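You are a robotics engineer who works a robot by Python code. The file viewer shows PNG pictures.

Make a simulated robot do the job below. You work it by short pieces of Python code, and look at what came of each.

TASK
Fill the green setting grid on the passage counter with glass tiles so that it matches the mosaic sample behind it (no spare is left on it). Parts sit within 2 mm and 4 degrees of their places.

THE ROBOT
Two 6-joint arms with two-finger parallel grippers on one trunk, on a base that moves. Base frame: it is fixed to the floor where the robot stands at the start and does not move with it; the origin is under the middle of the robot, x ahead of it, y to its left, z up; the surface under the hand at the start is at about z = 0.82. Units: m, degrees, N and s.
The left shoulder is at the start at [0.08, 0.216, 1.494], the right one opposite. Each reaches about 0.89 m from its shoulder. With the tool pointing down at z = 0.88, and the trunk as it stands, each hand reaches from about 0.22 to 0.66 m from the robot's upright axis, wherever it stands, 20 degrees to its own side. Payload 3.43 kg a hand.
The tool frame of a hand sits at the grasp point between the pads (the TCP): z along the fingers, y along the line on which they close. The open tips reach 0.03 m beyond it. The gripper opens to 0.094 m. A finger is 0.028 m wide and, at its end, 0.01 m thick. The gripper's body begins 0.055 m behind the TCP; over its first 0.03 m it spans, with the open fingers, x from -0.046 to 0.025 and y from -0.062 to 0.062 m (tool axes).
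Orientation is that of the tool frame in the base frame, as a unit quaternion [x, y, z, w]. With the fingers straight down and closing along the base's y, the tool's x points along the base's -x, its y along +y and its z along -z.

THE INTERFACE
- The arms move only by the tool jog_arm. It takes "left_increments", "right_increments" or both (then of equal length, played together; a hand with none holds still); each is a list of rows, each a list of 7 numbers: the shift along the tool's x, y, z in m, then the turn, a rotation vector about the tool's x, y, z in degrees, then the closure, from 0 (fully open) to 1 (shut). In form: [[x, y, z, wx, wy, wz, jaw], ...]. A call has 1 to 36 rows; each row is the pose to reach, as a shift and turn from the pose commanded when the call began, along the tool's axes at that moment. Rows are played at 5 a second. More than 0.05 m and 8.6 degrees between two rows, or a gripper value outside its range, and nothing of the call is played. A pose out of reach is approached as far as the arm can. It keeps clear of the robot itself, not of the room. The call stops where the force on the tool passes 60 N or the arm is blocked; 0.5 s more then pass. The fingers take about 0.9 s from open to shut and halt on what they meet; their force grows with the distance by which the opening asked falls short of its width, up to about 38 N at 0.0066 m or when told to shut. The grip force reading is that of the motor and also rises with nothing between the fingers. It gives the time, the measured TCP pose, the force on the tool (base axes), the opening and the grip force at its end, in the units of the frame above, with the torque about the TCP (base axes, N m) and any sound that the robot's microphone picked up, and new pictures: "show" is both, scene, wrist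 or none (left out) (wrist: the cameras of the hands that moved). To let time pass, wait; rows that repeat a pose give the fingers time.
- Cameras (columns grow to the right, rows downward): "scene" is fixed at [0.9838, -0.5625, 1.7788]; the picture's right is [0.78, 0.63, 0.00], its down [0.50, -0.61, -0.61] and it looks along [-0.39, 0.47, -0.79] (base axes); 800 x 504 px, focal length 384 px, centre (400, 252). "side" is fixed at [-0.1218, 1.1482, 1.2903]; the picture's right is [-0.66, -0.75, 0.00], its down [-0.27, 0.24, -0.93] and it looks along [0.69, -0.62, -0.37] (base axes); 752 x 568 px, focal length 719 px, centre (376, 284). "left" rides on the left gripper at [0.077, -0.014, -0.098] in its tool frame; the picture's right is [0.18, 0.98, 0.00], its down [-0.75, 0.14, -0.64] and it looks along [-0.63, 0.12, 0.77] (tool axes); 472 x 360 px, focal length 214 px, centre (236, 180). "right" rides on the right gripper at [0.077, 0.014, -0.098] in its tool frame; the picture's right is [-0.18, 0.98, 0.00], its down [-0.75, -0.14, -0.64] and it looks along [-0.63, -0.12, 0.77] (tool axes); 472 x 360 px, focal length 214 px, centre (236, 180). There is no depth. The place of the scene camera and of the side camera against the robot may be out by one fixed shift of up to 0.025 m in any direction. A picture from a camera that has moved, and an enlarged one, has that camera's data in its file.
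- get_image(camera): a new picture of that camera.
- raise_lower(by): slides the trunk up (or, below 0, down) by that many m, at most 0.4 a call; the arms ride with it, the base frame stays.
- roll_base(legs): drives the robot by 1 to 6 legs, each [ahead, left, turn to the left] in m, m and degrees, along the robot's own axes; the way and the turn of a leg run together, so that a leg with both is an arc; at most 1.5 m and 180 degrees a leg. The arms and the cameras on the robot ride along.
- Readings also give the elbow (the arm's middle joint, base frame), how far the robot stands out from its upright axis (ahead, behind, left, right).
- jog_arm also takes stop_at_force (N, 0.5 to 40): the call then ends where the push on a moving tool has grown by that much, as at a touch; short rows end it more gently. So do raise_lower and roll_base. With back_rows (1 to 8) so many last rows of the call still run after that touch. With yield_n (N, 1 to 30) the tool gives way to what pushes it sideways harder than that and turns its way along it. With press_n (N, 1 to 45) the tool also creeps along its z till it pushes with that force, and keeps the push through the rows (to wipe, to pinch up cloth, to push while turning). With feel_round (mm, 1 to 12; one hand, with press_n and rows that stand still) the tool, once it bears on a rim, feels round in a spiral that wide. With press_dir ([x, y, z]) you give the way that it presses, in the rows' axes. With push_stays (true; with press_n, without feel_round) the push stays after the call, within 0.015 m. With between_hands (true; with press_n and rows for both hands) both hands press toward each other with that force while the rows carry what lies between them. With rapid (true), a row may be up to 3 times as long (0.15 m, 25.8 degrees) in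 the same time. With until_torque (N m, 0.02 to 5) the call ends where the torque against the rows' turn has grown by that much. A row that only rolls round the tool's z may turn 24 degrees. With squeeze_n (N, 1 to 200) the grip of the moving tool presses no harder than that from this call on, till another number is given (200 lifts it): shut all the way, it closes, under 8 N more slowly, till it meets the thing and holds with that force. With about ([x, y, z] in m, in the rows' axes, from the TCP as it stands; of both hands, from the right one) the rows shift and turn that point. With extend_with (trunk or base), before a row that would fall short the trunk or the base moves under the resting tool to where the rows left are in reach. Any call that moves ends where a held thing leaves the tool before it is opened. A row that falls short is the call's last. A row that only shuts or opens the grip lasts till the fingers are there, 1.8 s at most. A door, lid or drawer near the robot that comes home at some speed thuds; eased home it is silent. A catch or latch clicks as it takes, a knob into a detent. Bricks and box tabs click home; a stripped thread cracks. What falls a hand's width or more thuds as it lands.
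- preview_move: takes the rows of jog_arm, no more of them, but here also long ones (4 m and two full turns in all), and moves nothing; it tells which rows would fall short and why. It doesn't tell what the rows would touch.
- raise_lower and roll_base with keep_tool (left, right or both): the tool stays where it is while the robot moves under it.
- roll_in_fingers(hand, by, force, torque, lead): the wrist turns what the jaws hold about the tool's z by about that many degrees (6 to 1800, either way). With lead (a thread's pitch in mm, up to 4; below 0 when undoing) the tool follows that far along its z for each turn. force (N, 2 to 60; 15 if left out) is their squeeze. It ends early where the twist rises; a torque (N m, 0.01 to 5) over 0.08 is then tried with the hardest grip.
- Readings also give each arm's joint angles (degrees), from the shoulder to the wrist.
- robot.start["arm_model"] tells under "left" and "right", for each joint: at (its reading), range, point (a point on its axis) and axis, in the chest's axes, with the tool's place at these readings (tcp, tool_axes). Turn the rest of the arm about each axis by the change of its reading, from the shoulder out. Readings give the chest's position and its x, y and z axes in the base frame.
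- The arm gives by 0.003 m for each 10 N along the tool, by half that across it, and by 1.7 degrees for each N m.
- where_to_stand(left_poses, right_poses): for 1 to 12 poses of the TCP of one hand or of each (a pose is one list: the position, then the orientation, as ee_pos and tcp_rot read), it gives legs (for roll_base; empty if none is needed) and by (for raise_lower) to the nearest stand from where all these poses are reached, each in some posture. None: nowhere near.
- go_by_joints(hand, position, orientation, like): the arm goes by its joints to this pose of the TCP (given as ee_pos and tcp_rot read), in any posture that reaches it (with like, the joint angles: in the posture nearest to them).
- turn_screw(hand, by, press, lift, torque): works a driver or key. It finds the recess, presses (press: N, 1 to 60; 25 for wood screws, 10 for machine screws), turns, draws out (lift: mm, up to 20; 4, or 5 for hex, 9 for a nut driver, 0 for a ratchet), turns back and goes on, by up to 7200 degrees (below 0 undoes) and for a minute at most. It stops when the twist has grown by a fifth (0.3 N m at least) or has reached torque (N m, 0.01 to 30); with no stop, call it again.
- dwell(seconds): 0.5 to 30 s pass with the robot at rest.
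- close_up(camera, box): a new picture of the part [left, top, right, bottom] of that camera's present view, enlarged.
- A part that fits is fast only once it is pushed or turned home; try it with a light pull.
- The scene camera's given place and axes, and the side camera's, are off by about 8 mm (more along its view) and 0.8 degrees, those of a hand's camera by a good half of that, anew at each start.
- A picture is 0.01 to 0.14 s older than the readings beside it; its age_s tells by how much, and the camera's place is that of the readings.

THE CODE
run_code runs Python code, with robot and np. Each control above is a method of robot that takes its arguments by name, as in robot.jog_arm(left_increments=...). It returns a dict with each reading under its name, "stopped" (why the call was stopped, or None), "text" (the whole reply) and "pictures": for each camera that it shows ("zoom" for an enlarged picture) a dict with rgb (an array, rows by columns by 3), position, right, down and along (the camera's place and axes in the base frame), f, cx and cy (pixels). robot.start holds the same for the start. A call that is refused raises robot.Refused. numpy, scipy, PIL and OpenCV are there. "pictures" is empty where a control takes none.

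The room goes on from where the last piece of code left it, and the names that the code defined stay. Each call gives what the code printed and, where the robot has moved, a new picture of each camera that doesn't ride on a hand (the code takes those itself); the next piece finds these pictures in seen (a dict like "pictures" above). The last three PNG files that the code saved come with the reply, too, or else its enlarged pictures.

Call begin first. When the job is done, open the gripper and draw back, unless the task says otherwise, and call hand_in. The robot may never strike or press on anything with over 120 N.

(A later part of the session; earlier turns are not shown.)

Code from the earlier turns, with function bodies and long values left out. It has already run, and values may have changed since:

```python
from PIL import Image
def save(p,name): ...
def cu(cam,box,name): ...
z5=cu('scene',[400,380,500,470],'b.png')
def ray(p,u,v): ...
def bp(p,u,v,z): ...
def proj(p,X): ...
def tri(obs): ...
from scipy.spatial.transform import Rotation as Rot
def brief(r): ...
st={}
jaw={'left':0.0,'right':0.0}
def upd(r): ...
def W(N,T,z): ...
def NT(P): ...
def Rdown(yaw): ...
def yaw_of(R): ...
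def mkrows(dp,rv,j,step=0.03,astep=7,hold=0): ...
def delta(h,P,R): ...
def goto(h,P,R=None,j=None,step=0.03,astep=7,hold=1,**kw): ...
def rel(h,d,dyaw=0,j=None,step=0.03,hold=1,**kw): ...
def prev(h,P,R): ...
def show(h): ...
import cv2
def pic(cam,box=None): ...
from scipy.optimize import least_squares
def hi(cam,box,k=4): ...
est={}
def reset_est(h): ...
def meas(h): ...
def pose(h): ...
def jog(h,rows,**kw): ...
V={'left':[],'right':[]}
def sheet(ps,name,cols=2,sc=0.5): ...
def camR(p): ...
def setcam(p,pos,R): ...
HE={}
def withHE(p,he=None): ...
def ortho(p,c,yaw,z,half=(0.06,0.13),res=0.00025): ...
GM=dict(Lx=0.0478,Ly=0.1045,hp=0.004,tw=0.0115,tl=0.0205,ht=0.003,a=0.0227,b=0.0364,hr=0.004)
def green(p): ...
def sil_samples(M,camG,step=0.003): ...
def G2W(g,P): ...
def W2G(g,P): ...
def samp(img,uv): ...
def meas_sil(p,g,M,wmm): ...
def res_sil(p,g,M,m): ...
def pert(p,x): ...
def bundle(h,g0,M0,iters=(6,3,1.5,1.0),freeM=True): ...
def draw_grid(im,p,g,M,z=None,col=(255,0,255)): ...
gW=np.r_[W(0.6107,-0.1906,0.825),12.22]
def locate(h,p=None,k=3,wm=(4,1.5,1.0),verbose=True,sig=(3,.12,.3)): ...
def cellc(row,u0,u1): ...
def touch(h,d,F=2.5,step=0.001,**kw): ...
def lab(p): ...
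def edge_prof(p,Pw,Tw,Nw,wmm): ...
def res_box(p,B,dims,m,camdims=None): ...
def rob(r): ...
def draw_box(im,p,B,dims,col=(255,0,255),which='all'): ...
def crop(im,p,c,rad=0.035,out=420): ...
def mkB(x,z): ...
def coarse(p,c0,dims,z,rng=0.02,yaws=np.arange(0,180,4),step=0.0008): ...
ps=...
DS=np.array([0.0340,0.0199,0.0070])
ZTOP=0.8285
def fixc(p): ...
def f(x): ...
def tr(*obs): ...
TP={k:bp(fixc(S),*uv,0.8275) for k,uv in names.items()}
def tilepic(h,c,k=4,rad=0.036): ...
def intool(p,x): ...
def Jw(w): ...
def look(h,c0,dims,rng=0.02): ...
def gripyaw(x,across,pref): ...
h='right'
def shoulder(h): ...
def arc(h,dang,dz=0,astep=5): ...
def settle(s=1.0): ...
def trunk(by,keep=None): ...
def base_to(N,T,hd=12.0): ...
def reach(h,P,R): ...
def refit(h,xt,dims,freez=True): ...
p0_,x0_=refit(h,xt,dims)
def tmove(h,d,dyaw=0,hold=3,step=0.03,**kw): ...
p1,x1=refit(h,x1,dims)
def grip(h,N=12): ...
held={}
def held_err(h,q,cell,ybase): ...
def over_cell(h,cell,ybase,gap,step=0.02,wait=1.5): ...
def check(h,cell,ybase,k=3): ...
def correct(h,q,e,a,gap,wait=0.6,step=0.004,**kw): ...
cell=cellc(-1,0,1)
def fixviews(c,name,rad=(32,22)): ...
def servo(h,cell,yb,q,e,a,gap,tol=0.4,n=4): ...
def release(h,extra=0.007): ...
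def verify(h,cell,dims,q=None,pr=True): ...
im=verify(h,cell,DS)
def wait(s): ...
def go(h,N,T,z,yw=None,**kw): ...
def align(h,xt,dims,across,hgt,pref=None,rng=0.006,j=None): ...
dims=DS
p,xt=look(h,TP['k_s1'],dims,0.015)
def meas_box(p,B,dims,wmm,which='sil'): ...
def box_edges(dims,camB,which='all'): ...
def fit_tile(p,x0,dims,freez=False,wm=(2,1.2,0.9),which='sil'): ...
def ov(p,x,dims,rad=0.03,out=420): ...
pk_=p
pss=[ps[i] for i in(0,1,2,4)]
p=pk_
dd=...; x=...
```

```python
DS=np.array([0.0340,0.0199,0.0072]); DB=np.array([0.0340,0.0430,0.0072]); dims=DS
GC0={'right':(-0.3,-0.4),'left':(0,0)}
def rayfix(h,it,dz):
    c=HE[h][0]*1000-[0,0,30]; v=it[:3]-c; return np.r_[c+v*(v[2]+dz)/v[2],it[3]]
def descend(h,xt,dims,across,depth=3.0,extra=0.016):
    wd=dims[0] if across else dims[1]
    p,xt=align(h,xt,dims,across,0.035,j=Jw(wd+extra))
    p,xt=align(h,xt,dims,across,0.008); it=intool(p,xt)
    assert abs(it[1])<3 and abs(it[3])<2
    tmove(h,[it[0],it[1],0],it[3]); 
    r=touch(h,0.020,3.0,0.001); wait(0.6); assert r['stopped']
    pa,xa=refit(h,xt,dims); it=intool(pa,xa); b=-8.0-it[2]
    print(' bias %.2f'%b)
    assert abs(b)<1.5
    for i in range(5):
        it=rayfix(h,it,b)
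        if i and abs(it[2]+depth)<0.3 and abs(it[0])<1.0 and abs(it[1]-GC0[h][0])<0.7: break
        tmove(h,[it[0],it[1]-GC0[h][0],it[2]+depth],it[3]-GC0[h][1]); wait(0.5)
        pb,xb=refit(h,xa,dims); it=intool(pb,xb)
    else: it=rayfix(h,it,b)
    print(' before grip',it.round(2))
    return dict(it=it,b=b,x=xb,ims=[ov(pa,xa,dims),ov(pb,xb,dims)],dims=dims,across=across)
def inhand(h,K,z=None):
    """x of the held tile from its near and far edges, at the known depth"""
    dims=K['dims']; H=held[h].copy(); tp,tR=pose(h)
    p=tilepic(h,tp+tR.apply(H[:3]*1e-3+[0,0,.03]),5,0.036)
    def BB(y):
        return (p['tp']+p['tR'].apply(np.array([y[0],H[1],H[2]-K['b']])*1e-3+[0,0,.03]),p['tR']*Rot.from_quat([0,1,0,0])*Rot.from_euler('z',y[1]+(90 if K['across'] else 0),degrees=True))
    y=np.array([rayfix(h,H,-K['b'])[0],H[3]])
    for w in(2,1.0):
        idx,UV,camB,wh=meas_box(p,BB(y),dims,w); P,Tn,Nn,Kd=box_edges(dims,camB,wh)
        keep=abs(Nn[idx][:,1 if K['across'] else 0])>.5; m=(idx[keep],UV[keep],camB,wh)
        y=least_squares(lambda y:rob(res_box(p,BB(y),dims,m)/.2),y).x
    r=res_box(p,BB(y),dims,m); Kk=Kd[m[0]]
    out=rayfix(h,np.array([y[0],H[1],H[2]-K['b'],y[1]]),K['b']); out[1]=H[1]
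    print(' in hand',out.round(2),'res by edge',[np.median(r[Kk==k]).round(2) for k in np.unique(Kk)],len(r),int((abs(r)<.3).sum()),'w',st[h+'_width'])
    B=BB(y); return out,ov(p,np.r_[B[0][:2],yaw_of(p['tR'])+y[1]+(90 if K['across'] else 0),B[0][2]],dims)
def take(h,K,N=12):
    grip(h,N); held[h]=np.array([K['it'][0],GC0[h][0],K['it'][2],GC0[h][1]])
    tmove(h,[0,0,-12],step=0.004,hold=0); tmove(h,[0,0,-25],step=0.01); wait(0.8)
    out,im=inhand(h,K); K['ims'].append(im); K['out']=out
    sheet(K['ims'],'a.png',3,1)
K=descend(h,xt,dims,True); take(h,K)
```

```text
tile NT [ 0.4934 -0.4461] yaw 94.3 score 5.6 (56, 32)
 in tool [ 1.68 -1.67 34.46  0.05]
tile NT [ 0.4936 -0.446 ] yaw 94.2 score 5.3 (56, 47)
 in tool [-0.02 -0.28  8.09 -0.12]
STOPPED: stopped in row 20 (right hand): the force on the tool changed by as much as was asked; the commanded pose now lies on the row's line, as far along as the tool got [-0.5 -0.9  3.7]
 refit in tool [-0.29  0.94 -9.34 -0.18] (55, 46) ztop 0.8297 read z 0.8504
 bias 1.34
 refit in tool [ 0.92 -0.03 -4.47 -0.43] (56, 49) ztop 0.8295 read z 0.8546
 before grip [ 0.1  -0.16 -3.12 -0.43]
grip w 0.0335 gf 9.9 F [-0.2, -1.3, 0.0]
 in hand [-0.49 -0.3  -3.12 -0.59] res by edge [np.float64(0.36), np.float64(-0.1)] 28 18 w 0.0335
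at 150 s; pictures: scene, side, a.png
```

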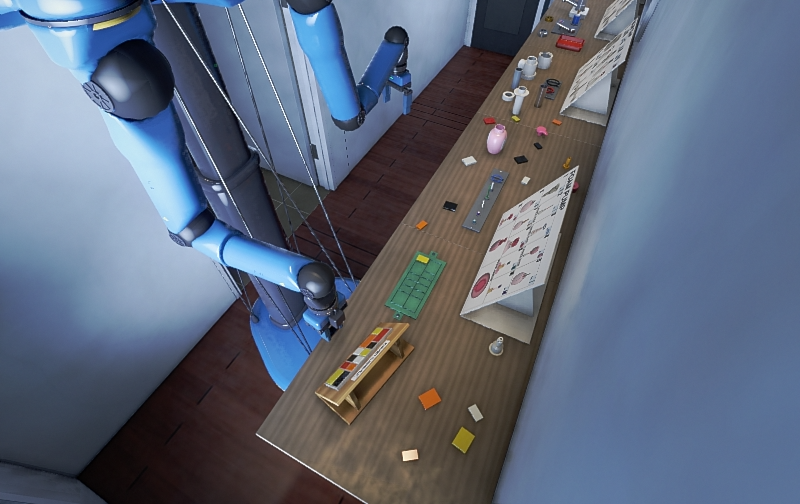

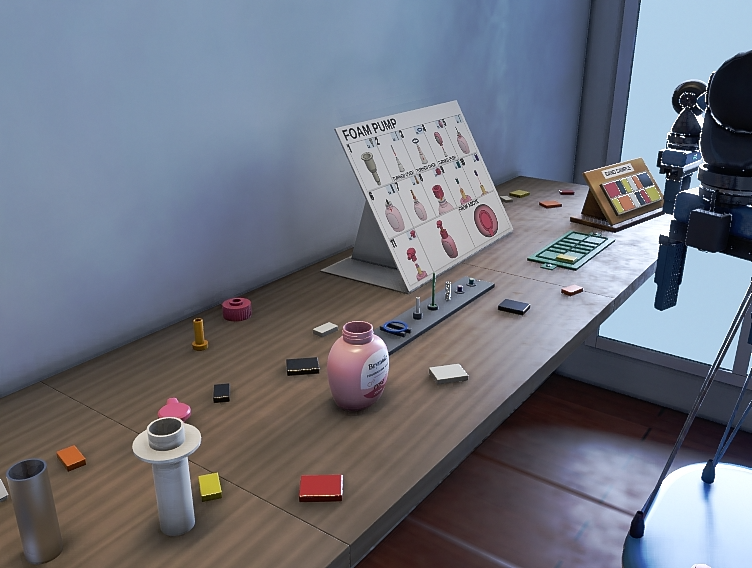

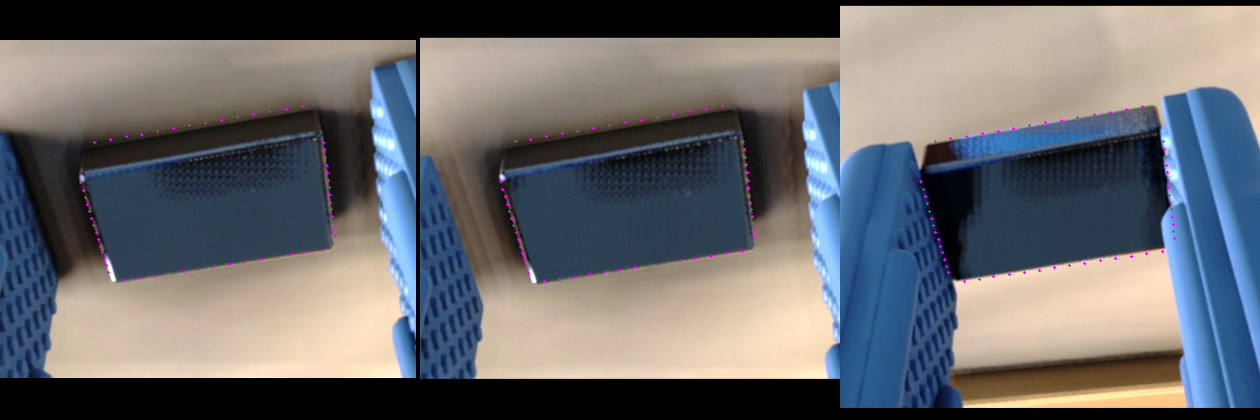

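```python
def lower_in(h,cell,yb,final=-1.0,okgap=1.2):
    q,e,a=check(h,cell,yb); correct(h,q,e,a,9,wait=1.0); q,e,a=check(h,cell,yb)
    q,e,a=servo(h,cell,yb,q,e,a,5.2,0.45,5)
    assert max(abs(e[0]),abs(e[1]))<0.8
    if final<1.5:
        correct(h,q,e,a,2.5,step=0.0005,stop_at_force=3); q,e,a=check(h,cell,yb)
    for i in range(3):
        r=correct(h,q,e,a,final,step=0.0005,stop_at_force=3); q,e,a=check(h,cell,yb)
        if e[2]-8<okgap: break
    return q,e,a
held[h]=np.array([-0.45,-0.3,-3.1,-0.45])
go(h,0.495,-0.445,0.93,step=0.015); go(h,0.51,-0.25,0.93,step=0.02)
cell=cellc(-1,4,5); yb=-90
over_cell(h,cell,yb,0.03)
q,e,a=lower_in(h,cell,yb)
fixviews(G2W(gW,cell),'b.png'); Image.fromarray(crop(q['rgb'],q,G2W(gW,cell),0.04,420)).save('c.png')
```

```text
err N -1.72 T 0.02 gap 30.51 yaw 0.00 sd [0.66 2.93 0.13] corr [-0.7 -0.2  0.6 -0.  -0.  -0.1] tilt [-0.02 -0.15] F [-0.4, 0.1, 0.1]
 err N 0.77 T 0.13 gap 8.63 yaw 0.02 sd [0.65 2.93 0.15] corr [ 0.5  0.1 -0.4  0.   0.   0. ] tilt [-0.01 -0.14] F [0.1, 0.1, 0.3]
 err N -0.12 T -0.01 gap 4.84 yaw 0.02 sd [0.65 2.93 0.15] corr [-0.1 -0.  -0.4 -0.  -0.   0.1] tilt [-0.01 -0.14] F [-0.6, -0.1, -1.4]
STOPPED: stopped in row 6 (right hand): the force on the tool changed by as much as was asked; the commanded pose now lies on the row's line, as far along as the tool got [-0.9  1.2  0.8]
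 err N -1.23 T 1.35 gap 3.75 yaw 0.01 sd [0.65 2.93 0.15] corr [-0.6 -0.1  0.4  0.   0.   0.2] tilt [ 0.02 -0.15] F [-0.5, -0.9, 1.0]
STOPPED: stopped in row 4 (right hand): the force on the tool changed by as much as was asked; the commanded pose now lies on the row's line, as far along as the tool got [-0.8  1.4  4.3]
 err N -1.11 T 1.52 gap 3.75 yaw 0.01 sd [0.65 2.93 0.15] corr [-0.6 -0.2  0.4  0.   0.   0.2] tilt [ 0.01 -0.15] F [0.5, -0.2, 0.9]
STOPPED: stopped in row 6 (right hand): the force on the tool changed by as much as was asked; the commanded pose now lies on the row's line, as far along as the tool got [-0.6  0.9  4.2]
 err N -1.14 T 1.05 gap 3.62 yaw 0.04 sd [0.65 2.93 0.15] corr [-0.7 -0.2  0.4 -0.  -0.   0.2] tilt [ 0.   -0.03] F [-0.8, 0.0, 1.1]
STOPPED: stopped in row 12 (right hand): the force on the tool changed by as much as was asked; the commanded pose now lies on the row's line, as far along as the tool got [1.  0.1 1.4]
 err N -0.20 T -0.23 gap -0.26 yaw -0.01 sd [0.65 2.93 0.15] corr [-1.1 -0.3 -0.7 -0.  -0.   0.2] tilt [ 0.02 -0.17] F [0.3, -0.3, 1.1]
at 172 s; pictures: scene, side, b.png, c.png
```

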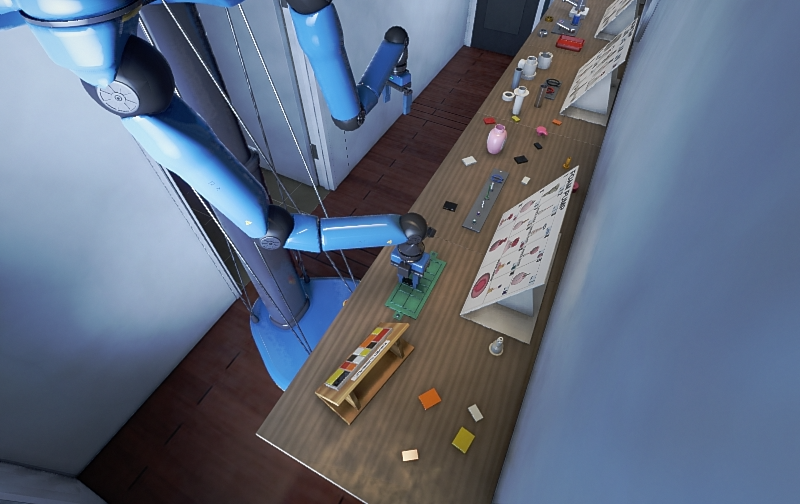

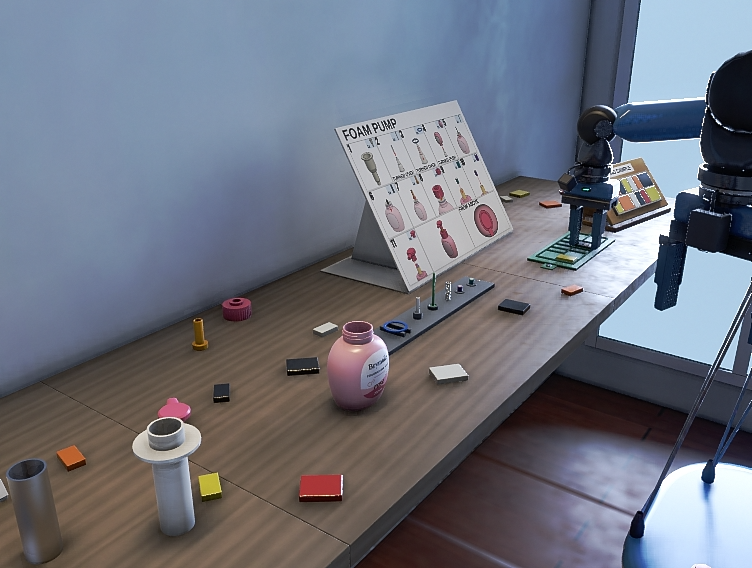

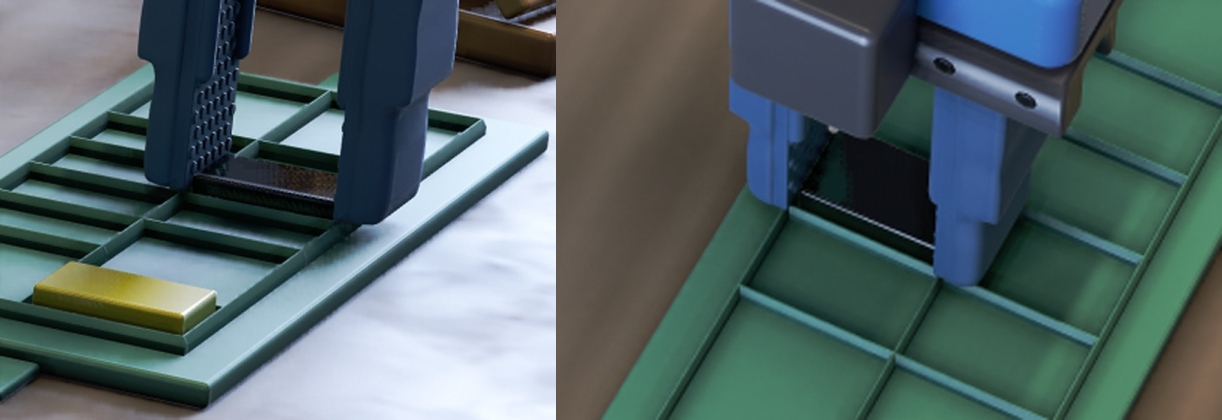

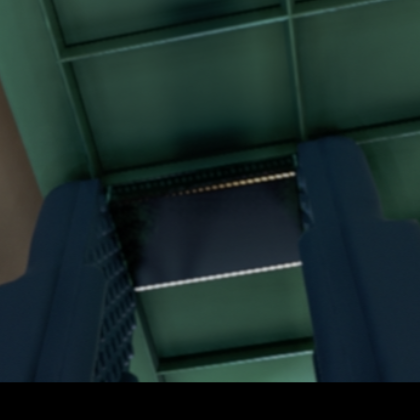

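```python
release(h)
def rib_samples(M):
    a,b=M['a'],M['b'];P=[];Tn=[];Nn=[];ID=[]
    for r,ks in((1,(0,2,3,4,5,6,8)),(-1,(0,1,3,4,5,6,8))):
        for k in ks:
            for x in np.linspace(0.006,b-0.006,5): P.append([r*x,(4-k)*a,M['hr']]);Tn.append([1,0,0]);Nn.append([0,1,0]);ID.append((r,k))
    for r in(-1,0,1):
        for k in range(8):
            for y in(0.3,0.5,0.7): P.append([r*b,(4-k-y)*a,M['hr']]);Tn.append([0,1,0]);Nn.append([1,0,0]);ID.append((10+r,k))
    return np.array(P,float),np.array(Tn,float),np.array(Nn,float),ID
RP,RT,RN,RID=rib_samples(GM)
LV={hh:[locate(hh,v,verbose=False) for v in V[hh]] for hh in V}
import matplotlib; matplotlib.use('Agg')
```

```text
open w 0.0402
Traceback (most recent call last):
  File "code37", line 14, in <module>
    import matplotlib; matplotlib.use('Agg')
    ^^^^^^^^^^^^^^^^^
ModuleNotFoundError: No module named 'matplotlib'
at 177 s; pictures: scene, side
```

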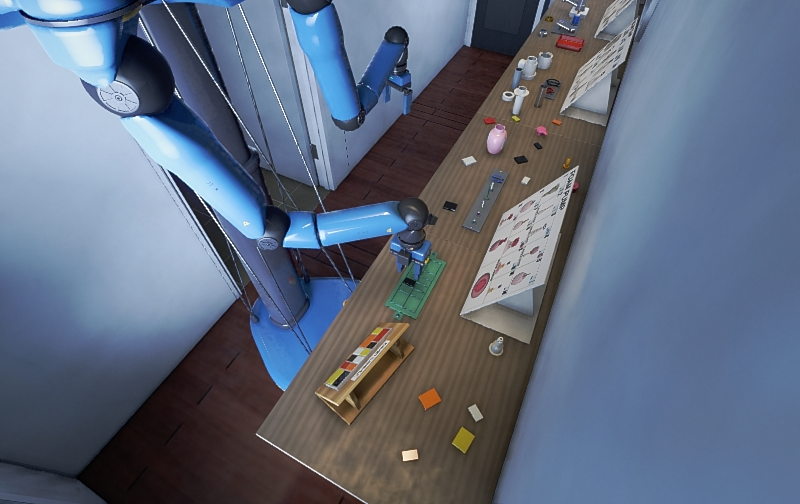

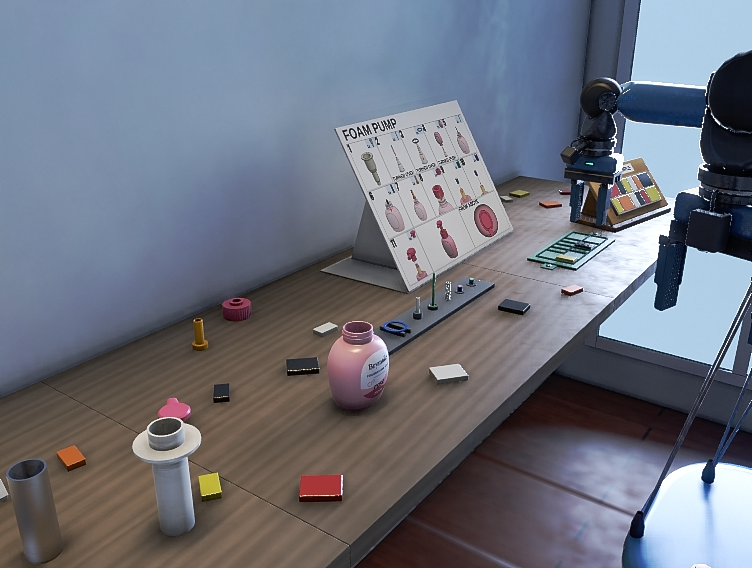

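```python
Rg=Rot.from_euler('z',gW[3],degrees=True)
cols=[]
for hh in('left','right'):
  for ax in(1,0):
    acc=np.zeros((30,71));cnt=np.zeros(30)
    for p in LV[hh]:
        camG=W2G(gW,p['position']); sel=RN[:,ax]==1
        s,uv,d=edge_prof(p,G2W(gW,RP[sel]),Rg.apply(RT[sel]),Rg.apply(RN[sel]),3)
        ta=((RP[sel]-camG)[:,ax])/(camG[2]-GM['hr'])
        for di,tt in zip(d,ta):
            k=int((tt+0.9)/0.06)
            if 0<=k<30 and not np.isnan(di).any(): acc[k]+=di/di.max();cnt[k]+=1
    im=(255*acc/np.maximum(cnt,1)[:,None]).astype(np.uint8); im=cv2.cvtColor(cv2.resize(im,None,fx=4,fy=14,interpolation=cv2.INTER_NEAREST),cv2.COLOR_GRAY2RGB)
    for mm in range(-3,4): im[::4,142+mm*40]=(255,0,0) if mm==0 else (0,160,255)
    im[210,::4]=(255,0,0); cols.append(im); cols.append(np.full((420,6,3),255,np.uint8))
Image.fromarray(np.concatenate(cols,1)).save('a.png')
```

```text
at 177 s; pictures: a.png
```

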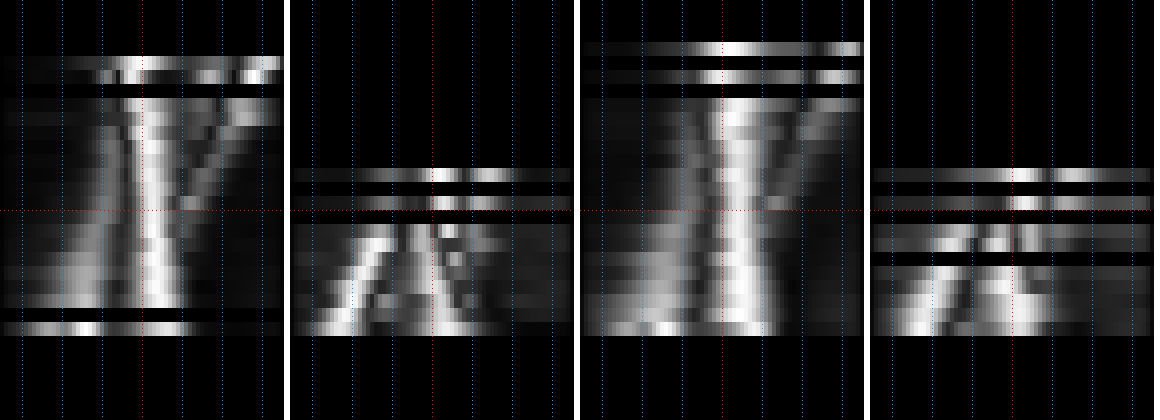

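```python
TMP={}
for hh in('left','right'):
    T_=[];Dd=[]
    for p in LV[hh]:
        camG=W2G(gW,p['position']); sel=RN[:,1]==1
        s,uv,d=edge_prof(p,G2W(gW,RP[sel]),Rg.apply(RT[sel]),Rg.apply(RN[sel]),3)
        ta=((RP[sel]-camG)[:,1])/(camG[2]-GM['hr'])
        for di,tt in zip(d,ta):
            if not np.isnan(di).any(): T_.append(tt);Dd.append(di/di.max())
    TMP[hh]=(np.array(T_),np.array(Dd))
filled=[(-1,0,1),(-1,4,5)]
def meas_rib(p,wmm):
    camG=W2G(gW,p['position']); T_,Dd=TMP[p['cam']]
    sel=[i for i in range(len(RP)) if RN[i,1]==1 and not any(f[0]==RID[i][0] and RID[i][1] in f[1:] for f in filled)]
    if not sel: return np.zeros(0,int),np.zeros((0,2))
    sel=np.array(sel); s,uv,d=edge_prof(p,G2W(gW,RP[sel]),Rg.apply(RT[sel]),Rg.apply(RN[sel]),3+wmm)
    G=samp(green(p),uv);B=samp(p['bl'],uv); idx=[];UV=[]
    for j,i in enumerate(sel):
        tt=(RP[i]-camG)[1]/(camG[2]-GM['hr'])
        if not -0.62<tt<0.5 or np.isnan(d[j]).any() or np.percentile(G[j],10)<0.03 or max(B[j,:8].mean(),B[j,-8:].mean())>0.03: continue
        w=np.exp(-.5*((T_-tt)/0.06)**2); tm=(w@Dd/w.sum()).astype(np.float32)
        cc=cv2.matchTemplate(d[j].astype(np.float32)[None],tm[None],cv2.TM_CCOEFF_NORMED)[0]; k=np.argmax(cc)
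        if cc[k]<0.6 or k==0 or k==len(cc)-1: continue
        idx.append(i);UV.append(uv[j,k+35])
    return np.array(idx,int),np.array(UV).reshape(-1,2)
def res_rib(p,m):
    idx,UV=m
    if not len(idx): return np.zeros(0)
    Pw=G2W(gW,RP[idx]);a=proj(p,Pw);b=proj(p,Pw+.001*Rg.apply(RT[idx]));d=b-a;d/=np.linalg.norm(d,axis=1)[:,None]
    e=UV-a; return (e[:,0]*d[:,1]-e[:,1]*d[:,0])*((Pw-p['position'])@p['along'])/p['f']*1000
def locate(h,p=None,k=3,wm=(4,1.5,1.0),verbose=True,sig=(3,.12,.3),ribs=True):
    if p is None: p=hi(h,[0,0,472,212],k)
    green(p); lab(p); x=np.zeros(6); sg=np.array([sig[0]]*3+[sig[1]]*2+[sig[2]])
    for w in wm:
        q=withHE(pert(p,x)); m=meas_sil(q,gW,GM,w); mr=meas_rib(q,w) if ribs else (np.zeros(0,int),None)
        def f(x):
            q=withHE(pert(p,x)); r=np.r_[res_sil(q,gW,GM,m)/0.25,res_rib(q,mr)/0.6]
            return np.r_[np.sign(r)*np.sqrt(2*(np.sqrt(1+r*r)-1)),x/sg]
        s=least_squares(f,x,max_nfev=15); x=s.x
    q=withHE(pert(p,x)); sd=np.sqrt(np.diag(np.linalg.inv(s.jac.T@s.jac))); q['corr']=x; q['sd']=sd; rr=res_rib(q,mr); q['nrib']=len(rr)
    if verbose: print(' loc corr',x.round(2),'sd',sd[:3].round(2),'n',len(m[0]),'rms %.2f'%res_sil(q,gW,GM,m).std(),'ribs',len(rr),(np.median(rr).round(2),rr.std().round(2)) if len(rr) else '')
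    return q
qq=locate(h,q); print(held_err(h,qq,cell,yb))
def fit_top(q,cell,dims,z=0.008):
    c=G2W(gW,cell+[0,0,z]); d2=np.r_[dims[:2],0.0036]
    return fit_tile(q,np.r_[c[:2],gW[3],c[2]],d2,False,(1.2,0.8),'top')
def overlay_cells(q,cells,name=None,res=0.0002):
    im=ortho(q,gW[:3],gW[3],gW[2]+0.008,(0.05,0.108),res).astype(np.float32)
    im=(255*np.clip(im/np.percentile(im,99.5),0,1)**0.8).astype(np.uint8)
    for (r,u0,u1) in cells:
        c=cellc(r,u0,u1); d=DB if u1-u0==2 else DS
        for sx in(1,-1):
            for sy in(1,-1):
                v=(0.05-(c[0]+sx*d[0]/2))/res-.5;u=(0.108-(c[1]+sy*d[1]/2))/res-.5
                u,v=int(round(u)),int(round(v)); cv2.line(im,(u,v),(u+sy*12,v),(255,0,255),1); cv2.line(im,(u,v),(u,v+sx*12),(255,0,255),1)
    if name: Image.fromarray(im).save(name)
    return im
go(h,0.635,-0.19,0.95,22); wait(1.5)
q=locate(h,k=4); overlay_cells(q,filled,'a.png')
```

```text
loc corr [-0.17  0.75 -0.01 -0.   -0.01  0.  ] sd [0.13 0.16 0.15] n 46 rms 0.02 ribs 18 (np.float64(0.05), np.float64(0.22))
(array([-0.1991,  0.538 ,  7.7378]), np.float64(-0.005461579243359438))
 loc corr [-0.6   0.42 -0.44 -0.02 -0.08 -0.03] sd [0.22 0.21 0.09] n 102 rms 0.03 ribs 50 (np.float64(-0.0), np.float64(0.09))
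at 181 s; pictures: scene, side, a.png
```

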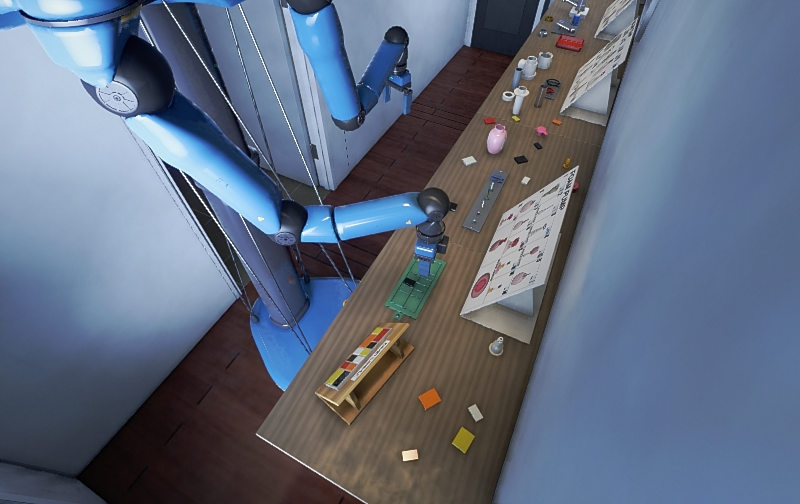

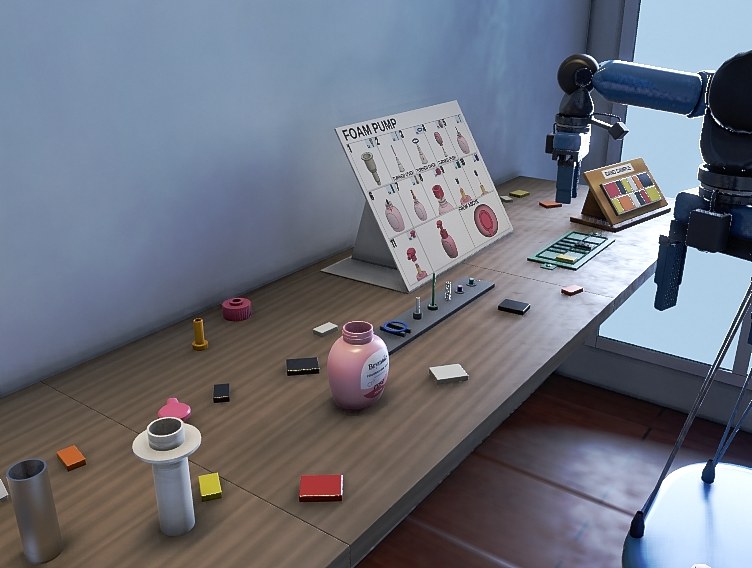

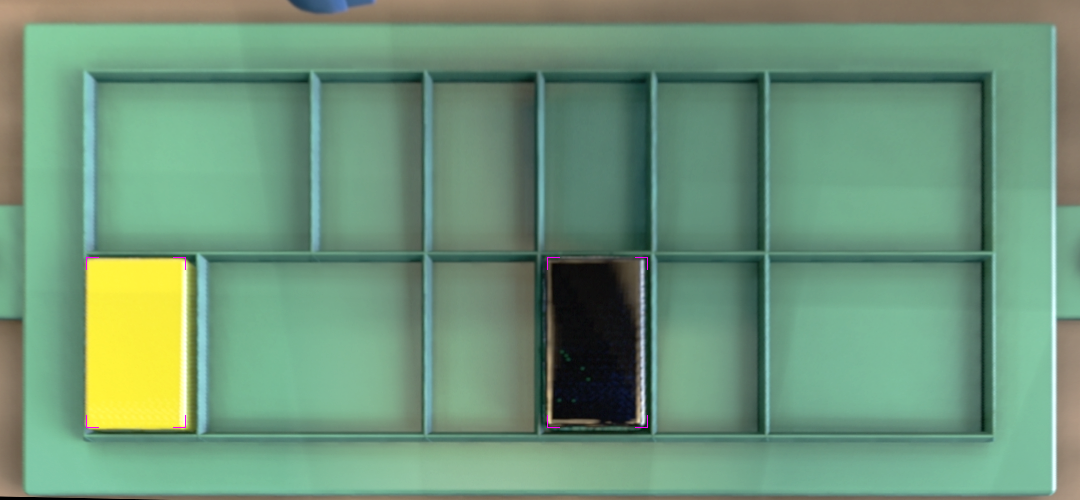

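```python
go(h,0.64,-0.24,0.98,12)
trunk(1.495-st['chest position'][2])
base_to(0.205,-0.24)
show('right');show('left')
go(h,0.72,-0.31,1.02,12); go(h,0.80,-0.49,1.03,12); wait(1.5)
pw=withHE(hi(h,[0,0,472,215],3)); save(pw,'a.png'); show(h)
XT={}
for k,dd in(('o_b',DB),('w_s1',DS),('y_b',DB),('r_s',DS)):
    x,sc=coarse(fixc(z5|{'cam':'scene'}),TP[k],dd,ZTOP,0.012); XT[k]=np.r_[x,ZTOP]; print(k,NT(np.r_[x[:2],0])[:2],x[2],'across yaw',gripyaw(x,True,12),'along',gripyaw(x,False,12))
```

```text
OFF: None [-1.2 -3.2  1.1]
chest z 1.496
base [ 0.2051 -0.2423] 12.0
right NT [ 0.6743 -0.2401  1.0047] yaw 12.17 zaxis [-0.0004  0.004  -1.    ] w 0.0402 gf 0.0 F [0.4, -0.6, -0.2] q [-29.0, 15.0, 0.0, 91.5, 0.0, -106.2, 28.8]
left NT [0.2824 0.3743 1.0264] yaw 84.16 zaxis [ 0.0001  0.0028 -1.    ] w 0.0941 gf 0.0 F [-0.4, 0.0, -0.1] q [90.6, 8.7, 0.0, 104.1, -0.1, -112.7, -18.3]
right NT [ 0.8    -0.4899  1.0302] yaw 11.85 zaxis [ 0.0031 -0.0007 -1.    ] w 0.0402 gf 0.1 F [1.2, 0.6, -0.3] q [3.6, 27.3, 0.0, 77.5, -0.1, -104.4, -3.4]
o_b [ 0.7815 -0.4725] 156.0 across yaw 66.0 along -24.0
w_s1 [ 0.8898 -0.4527] 156.0 across yaw 66.0 along -24.0
y_b [ 0.886  -0.5196] 4.0 across yaw 94.0 along 4.0
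r_s [ 0.7932 -0.6027] 48.0 across yaw -42.0 along 48.0
at 192 s; pictures: scene, side, a.png
```

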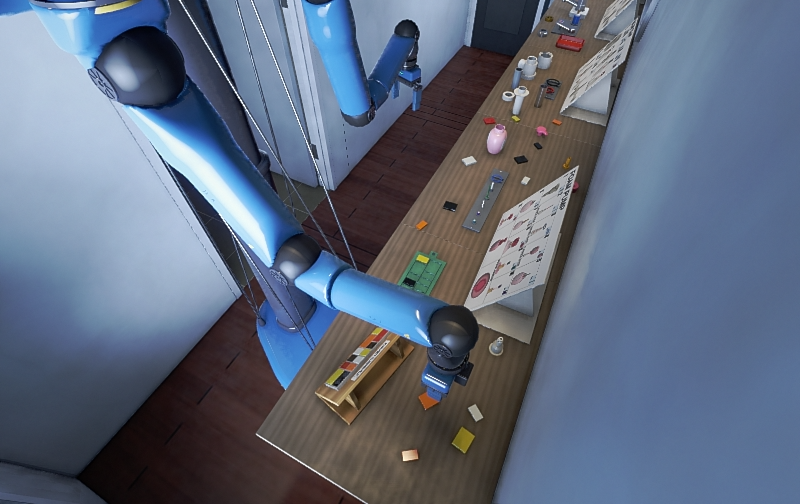

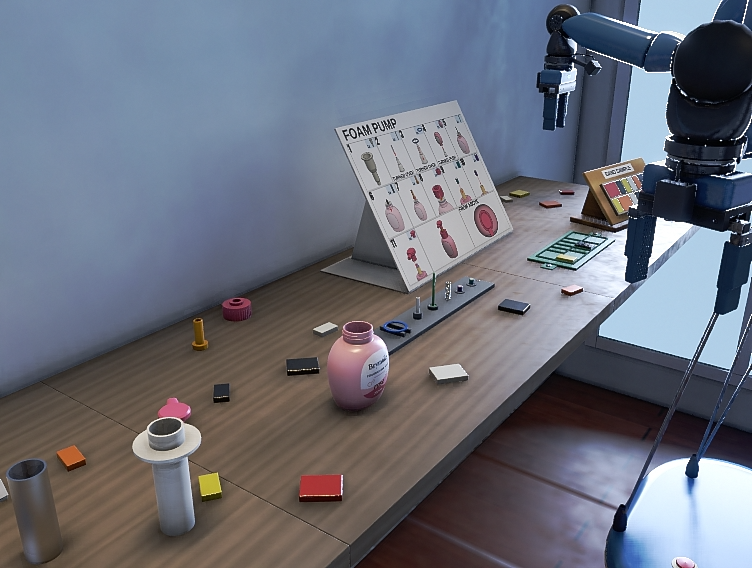

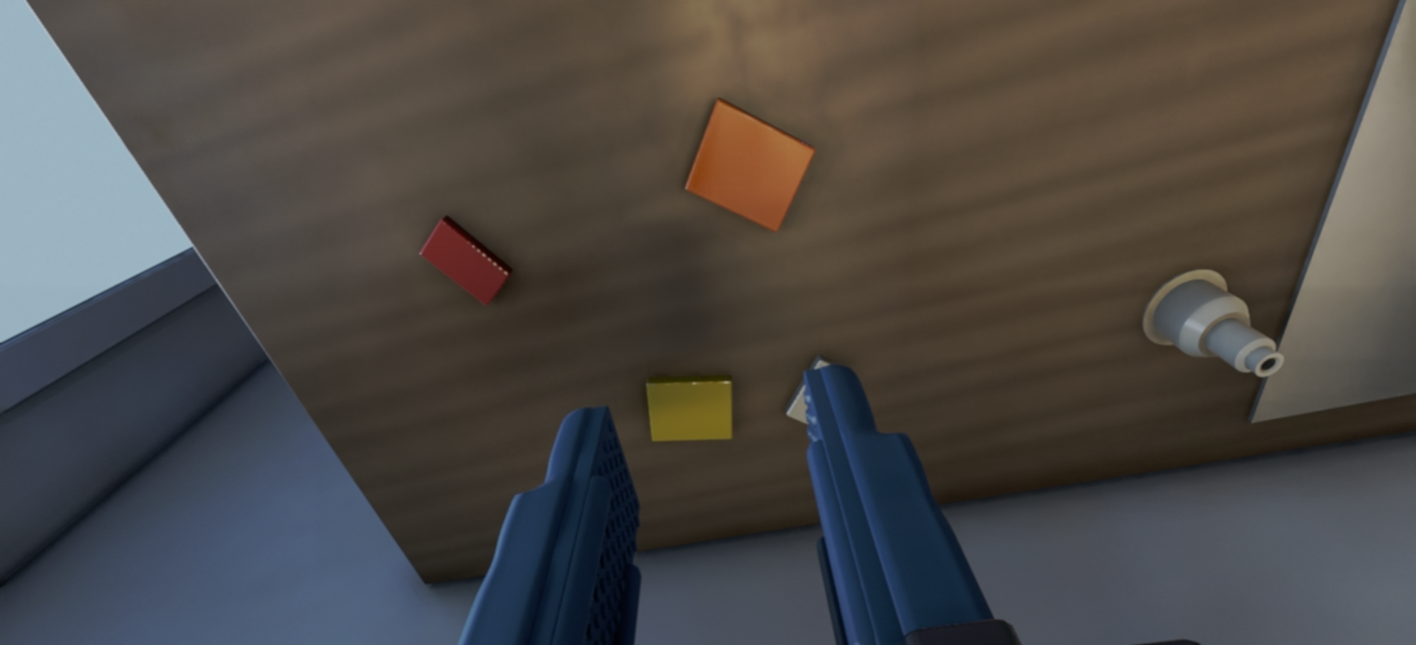

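```python
def far_over(k,dims,across,zc=1.37,zh=0.925,pref=12):
    xt=XT[k]; yw=gripyaw(xt,across,pref); c=NT(np.r_[xt[:2],0]); dz=zc-st['chest position'][2]
    go(h,c[0],c[1],zh-dz,yw); trunk(dz); wait(0.8); show(h)
    return look(h,xt,dims,0.008)
dims=DB
p,xt=far_over('o_b',dims,True)
K=descend(h,xt,dims,True); take(h,K); show(h)
```

```text
chest z 1.3708
right NT [ 0.7832 -0.4724  0.9259] yaw 66.08 zaxis [ 0.0039 -0.0023 -1.    ] w 0.0402 gf 0.1 F [-0.1, -0.1, 0.2] q [1.7, 24.9, 0.0, 85.1, -0.2, -109.8, -56.0]
tile NT [ 0.7835 -0.4703] yaw 157.2 score 6.6 (56, 55)
tile NT [ 0.7832 -0.4705] yaw 157.5 score 6.3 (56, 56)
 in tool [ 0.06 -0.63 35.61  0.37]
tile NT [ 0.7832 -0.4686] yaw 157.3 score 6.5 (56, 54)
 in tool [-1.74  1.04  8.76 -0.16]
STOPPED: stopped in row 19 (right hand): the force on the tool changed by as much as was asked; the commanded pose now lies on the row's line, as far along as the tool got [ 0.9 -0.6  3.4]
 refit in tool [ 1.37  0.24 -8.15 -0.11] (44, 44) ztop 0.8284 read z 0.8502
 bias 0.15
 refit in tool [-0.19 -0.72 -3.62 -0.13] (49, 49) ztop 0.8294 read z 0.8563
 refit in tool [-0.38  0.36 -3.11 -0.64] (50, 50) ztop 0.8291 read z 0.8554
 before grip [-0.47  0.35 -2.96 -0.64]
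grip w 0.0335 gf 10.3 F [0.6, 0.4, 0.9]
 in hand [ 0.14 -0.3  -2.96 -0.33] res by edge [np.float64(0.14), np.float64(-0.09)] 28 28 w 0.0335
right NT [ 0.7826 -0.4696  0.8928] yaw 67.97 zaxis [-0.0015 -0.0034 -1.    ] w 0.0335 gf 10.1 F [-0.4, 0.0, -0.6] q [1.3, 24.1, 0.0, 80.2, -0.2, -104.4, -57.4]
at 217 s; pictures: scene, side, a.png
```

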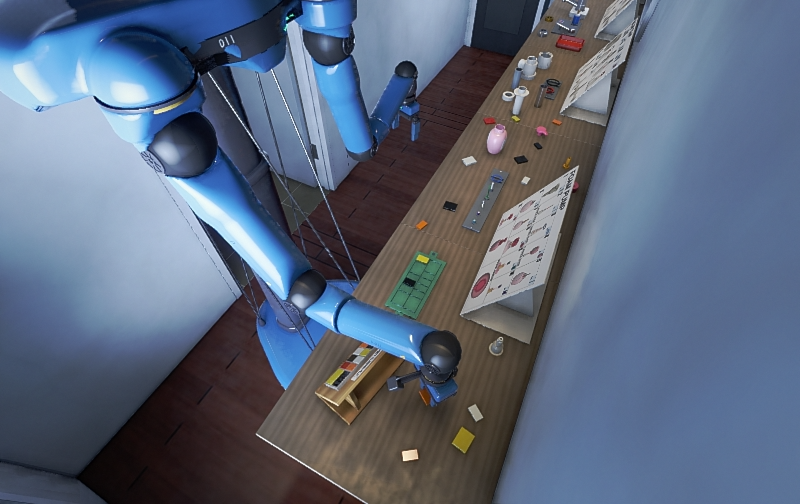

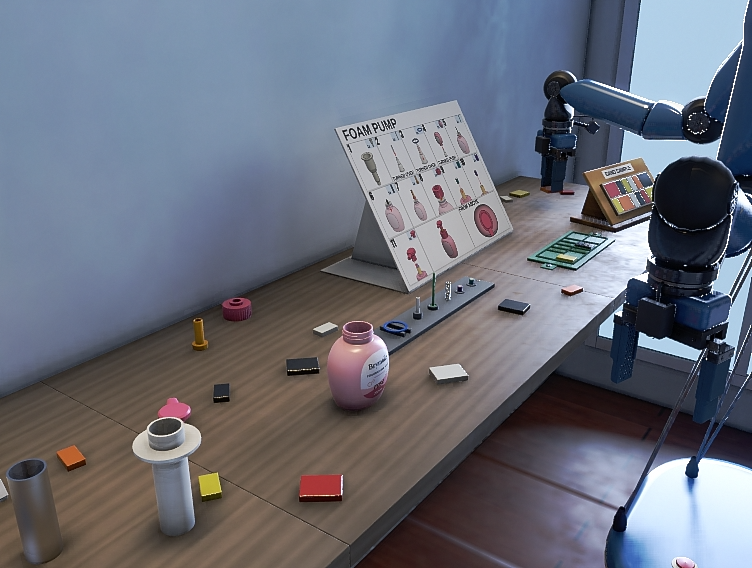

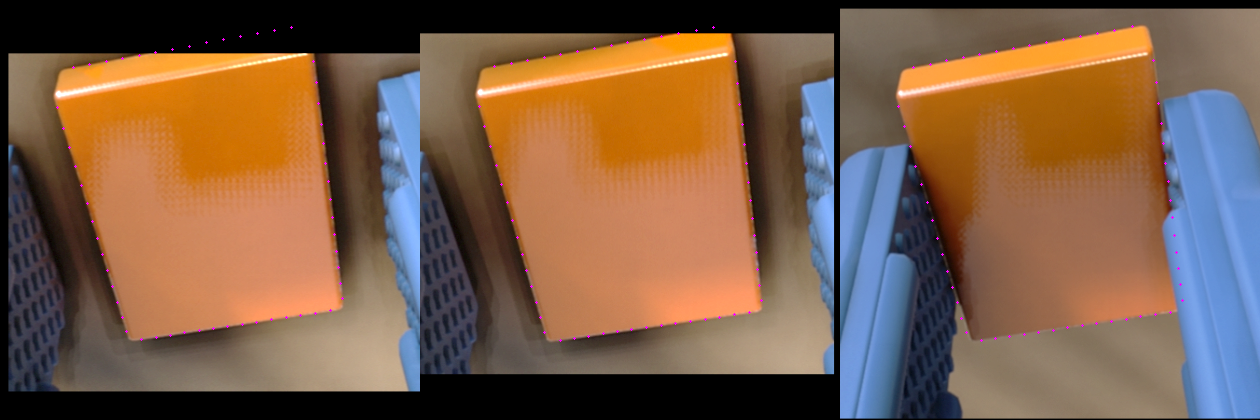

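```python
def refit(h,xt,dims,freez=True):
    p=tilepic(h,np.r_[xt[:2],xt[3]],5,0.04); x,nn=fit_tile(p,xt,dims,freez); print(' refit in tool',intool(p,x).round(2),nn,'ztop %.4f'%x[3],'read z %.4f'%st[h+'_ee_pos'][2]); return p,x
_jog=jog
def jog(h,rows,**kw):
    import io,contextlib
    b=io.StringIO()
    with contextlib.redirect_stdout(b): r=_jog(h,rows,**kw)
    s=b.getvalue()
    if s: print('  (touch)' if 'changed by as much as was asked' in s else s.strip())
    return r
def check(h,cell,ybase,k=3):
    q=locate(h,k=k,verbose=False); e,a=held_err(h,q,cell,ybase)
    print(' err N %.2f T %.2f gap %.2f yaw %.2f'%(e[0],e[1],e[2]-8,a),'sd %.2f'%q['sd'][:3].max(),'ribs',q['nrib'],'F',st[h+'_force'])
    est[h]['p']=q['tp'].copy(); est[h]['v']=0.2e-3**2
    return q,e,a
def lower_in(h,cell,yb,final=-1.0,okgap=0.8):
    q,e,a=check(h,cell,yb); correct(h,q,e,a,10,wait=1.0); q,e,a=check(h,cell,yb)
    correct(h,q,e,a,7,step=0.001); q,e,a=check(h,cell,yb)
    for tr_ in range(3):
        for i in range(5):
            correct(h,q,e,a,5.0,step=0.001); q,e,a=check(h,cell,yb)
            if max(abs(e[0]),abs(e[1]))<0.45 and abs(a)<0.5: break
        assert max(abs(e[0]),abs(e[1]))<0.9 and q['sd'][:3].max()<0.6
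        for g_ in [2.5,final,final] if final<1.5 else [final,final]:
            e2=e.copy(); e2[:2]*=0.7
            r=correct(h,q,e2,a,g_,step=0.0005,stop_at_force=3); q,e,a=check(h,cell,yb)
            if e[2]-8<okgap: return q,e,a
            if r['stopped'] and e[2]-8>3.3: break
    print('NOT SEATED'); return q,e,a
def far_back(h):
    trunk(1.495-st['chest position'][2]); c=NT(pose(h)[0])
    go(h,min(c[0],0.80),c[1],max(c[2],1.015),12,step=0.02); go(h,0.72,-0.31,1.015,step=0.02); go(h,0.63,-0.21,0.96,-30,step=0.02)
held[h]=np.array([0.1,-0.3,-2.96,-0.35])
far_back(h)
cell=cellc(-1,1,3); yb=-90
over_cell(h,cell,yb,0.03); inhand(h,K)
q,e,a=lower_in(h,cell,yb)
fixviews(G2W(gW,cell),'b.png')
```

```text
chest z 1.4934
 in hand [-0.08 -0.3  -2.96 -0.29] res by edge [np.float64(-0.01), np.float64(-0.0)] 28 28 w 0.0333
 err N -1.33 T 1.30 gap 30.65 yaw 0.43 sd 0.17 ribs 9 F [-0.2, 0.5, -0.2]
 err N 0.19 T 0.03 gap 9.29 yaw -0.02 sd 0.14 ribs 8 F [0.2, 0.0, 0.1]
 err N 0.88 T -0.65 gap 7.55 yaw -0.02 sd 0.14 ribs 8 F [-0.6, -0.1, -0.3]
 err N -0.22 T 1.55 gap 4.94 yaw -0.02 sd 0.14 ribs 8 F [1.1, -0.6, -0.3]
 err N -0.02 T -0.48 gap 5.19 yaw -0.00 sd 0.14 ribs 8 F [0.5, 0.1, 0.0]
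 err N 0.10 T -0.34 gap 4.55 yaw -0.01 sd 0.14 ribs 8 F [-0.2, 0.8, -0.5]
 err N 0.27 T -0.15 gap 2.47 yaw -0.00 sd 0.14 ribs 8 F [0.0, -0.3, -0.4]
  (touch)
 err N 0.28 T 0.20 gap 0.51 yaw -0.01 sd 0.14 ribs 8 F [-0.4, 0.4, 1.4]
at 243 s; pictures: scene, side, b.png
```

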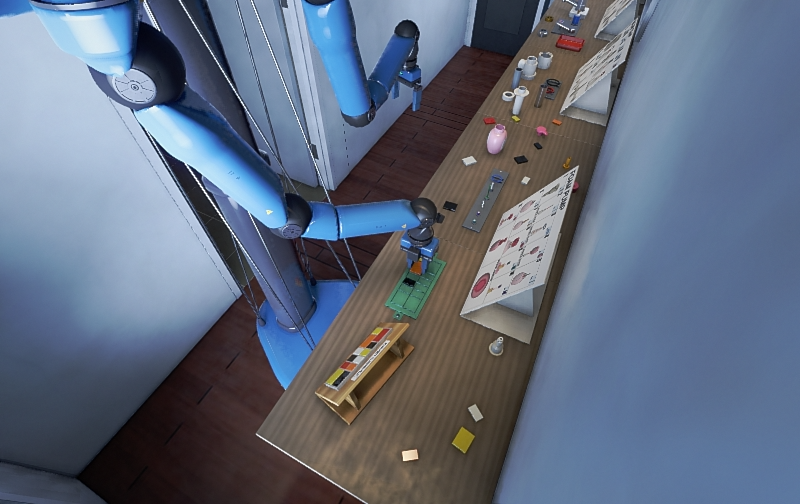

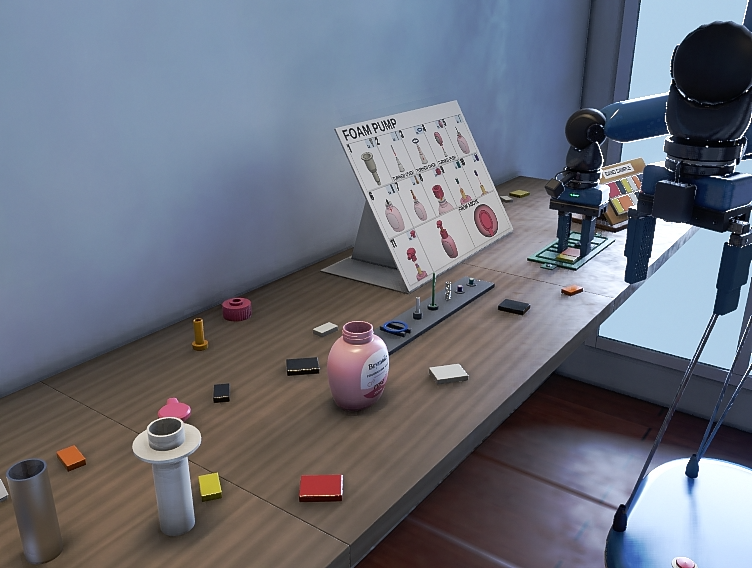

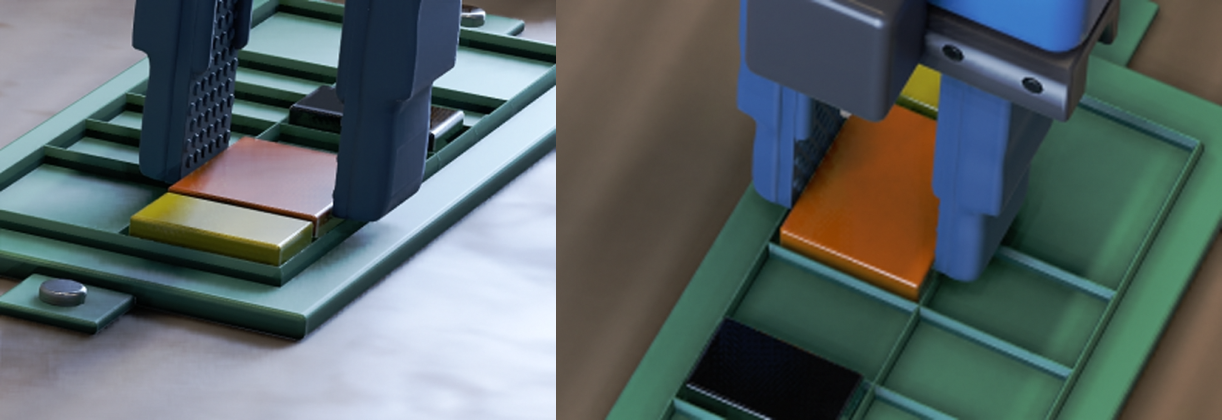

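```python
release(h); filled.append((-1,1,3))
def far_out(h):
    go(h,0.63,-0.21,0.97,-20); go(h,0.72,-0.31,1.02,12); go(h,0.79,-0.45,1.04,12)
far_out(h)
dims=DS
p,xt=far_over('w_s1',dims,True,zc=1.32,zh=0.91)
Image.fromarray(ov(p,xt,dims)).save('a.png')
print(prev(h,np.r_[xt[:2],0.848],Rdown(gripyaw(xt,True,12))))
```

```text
open w 0.0403
chest z 1.3211
right NT [ 0.8918 -0.4521  0.9105] yaw 65.66 zaxis [-0.0078 -0.0027 -1.    ] w 0.0403 gf 0.0 F [0.9, 0.1, -0.5] q [-0.5, 46.4, 0.0, 53.4, 0.0, -100.1, -53.4]
tile NT [ 0.891  -0.4503] yaw 155.3 score 7.0 (56, 56)
every row is in reach
at 259 s; pictures: scene, side, a.png
```

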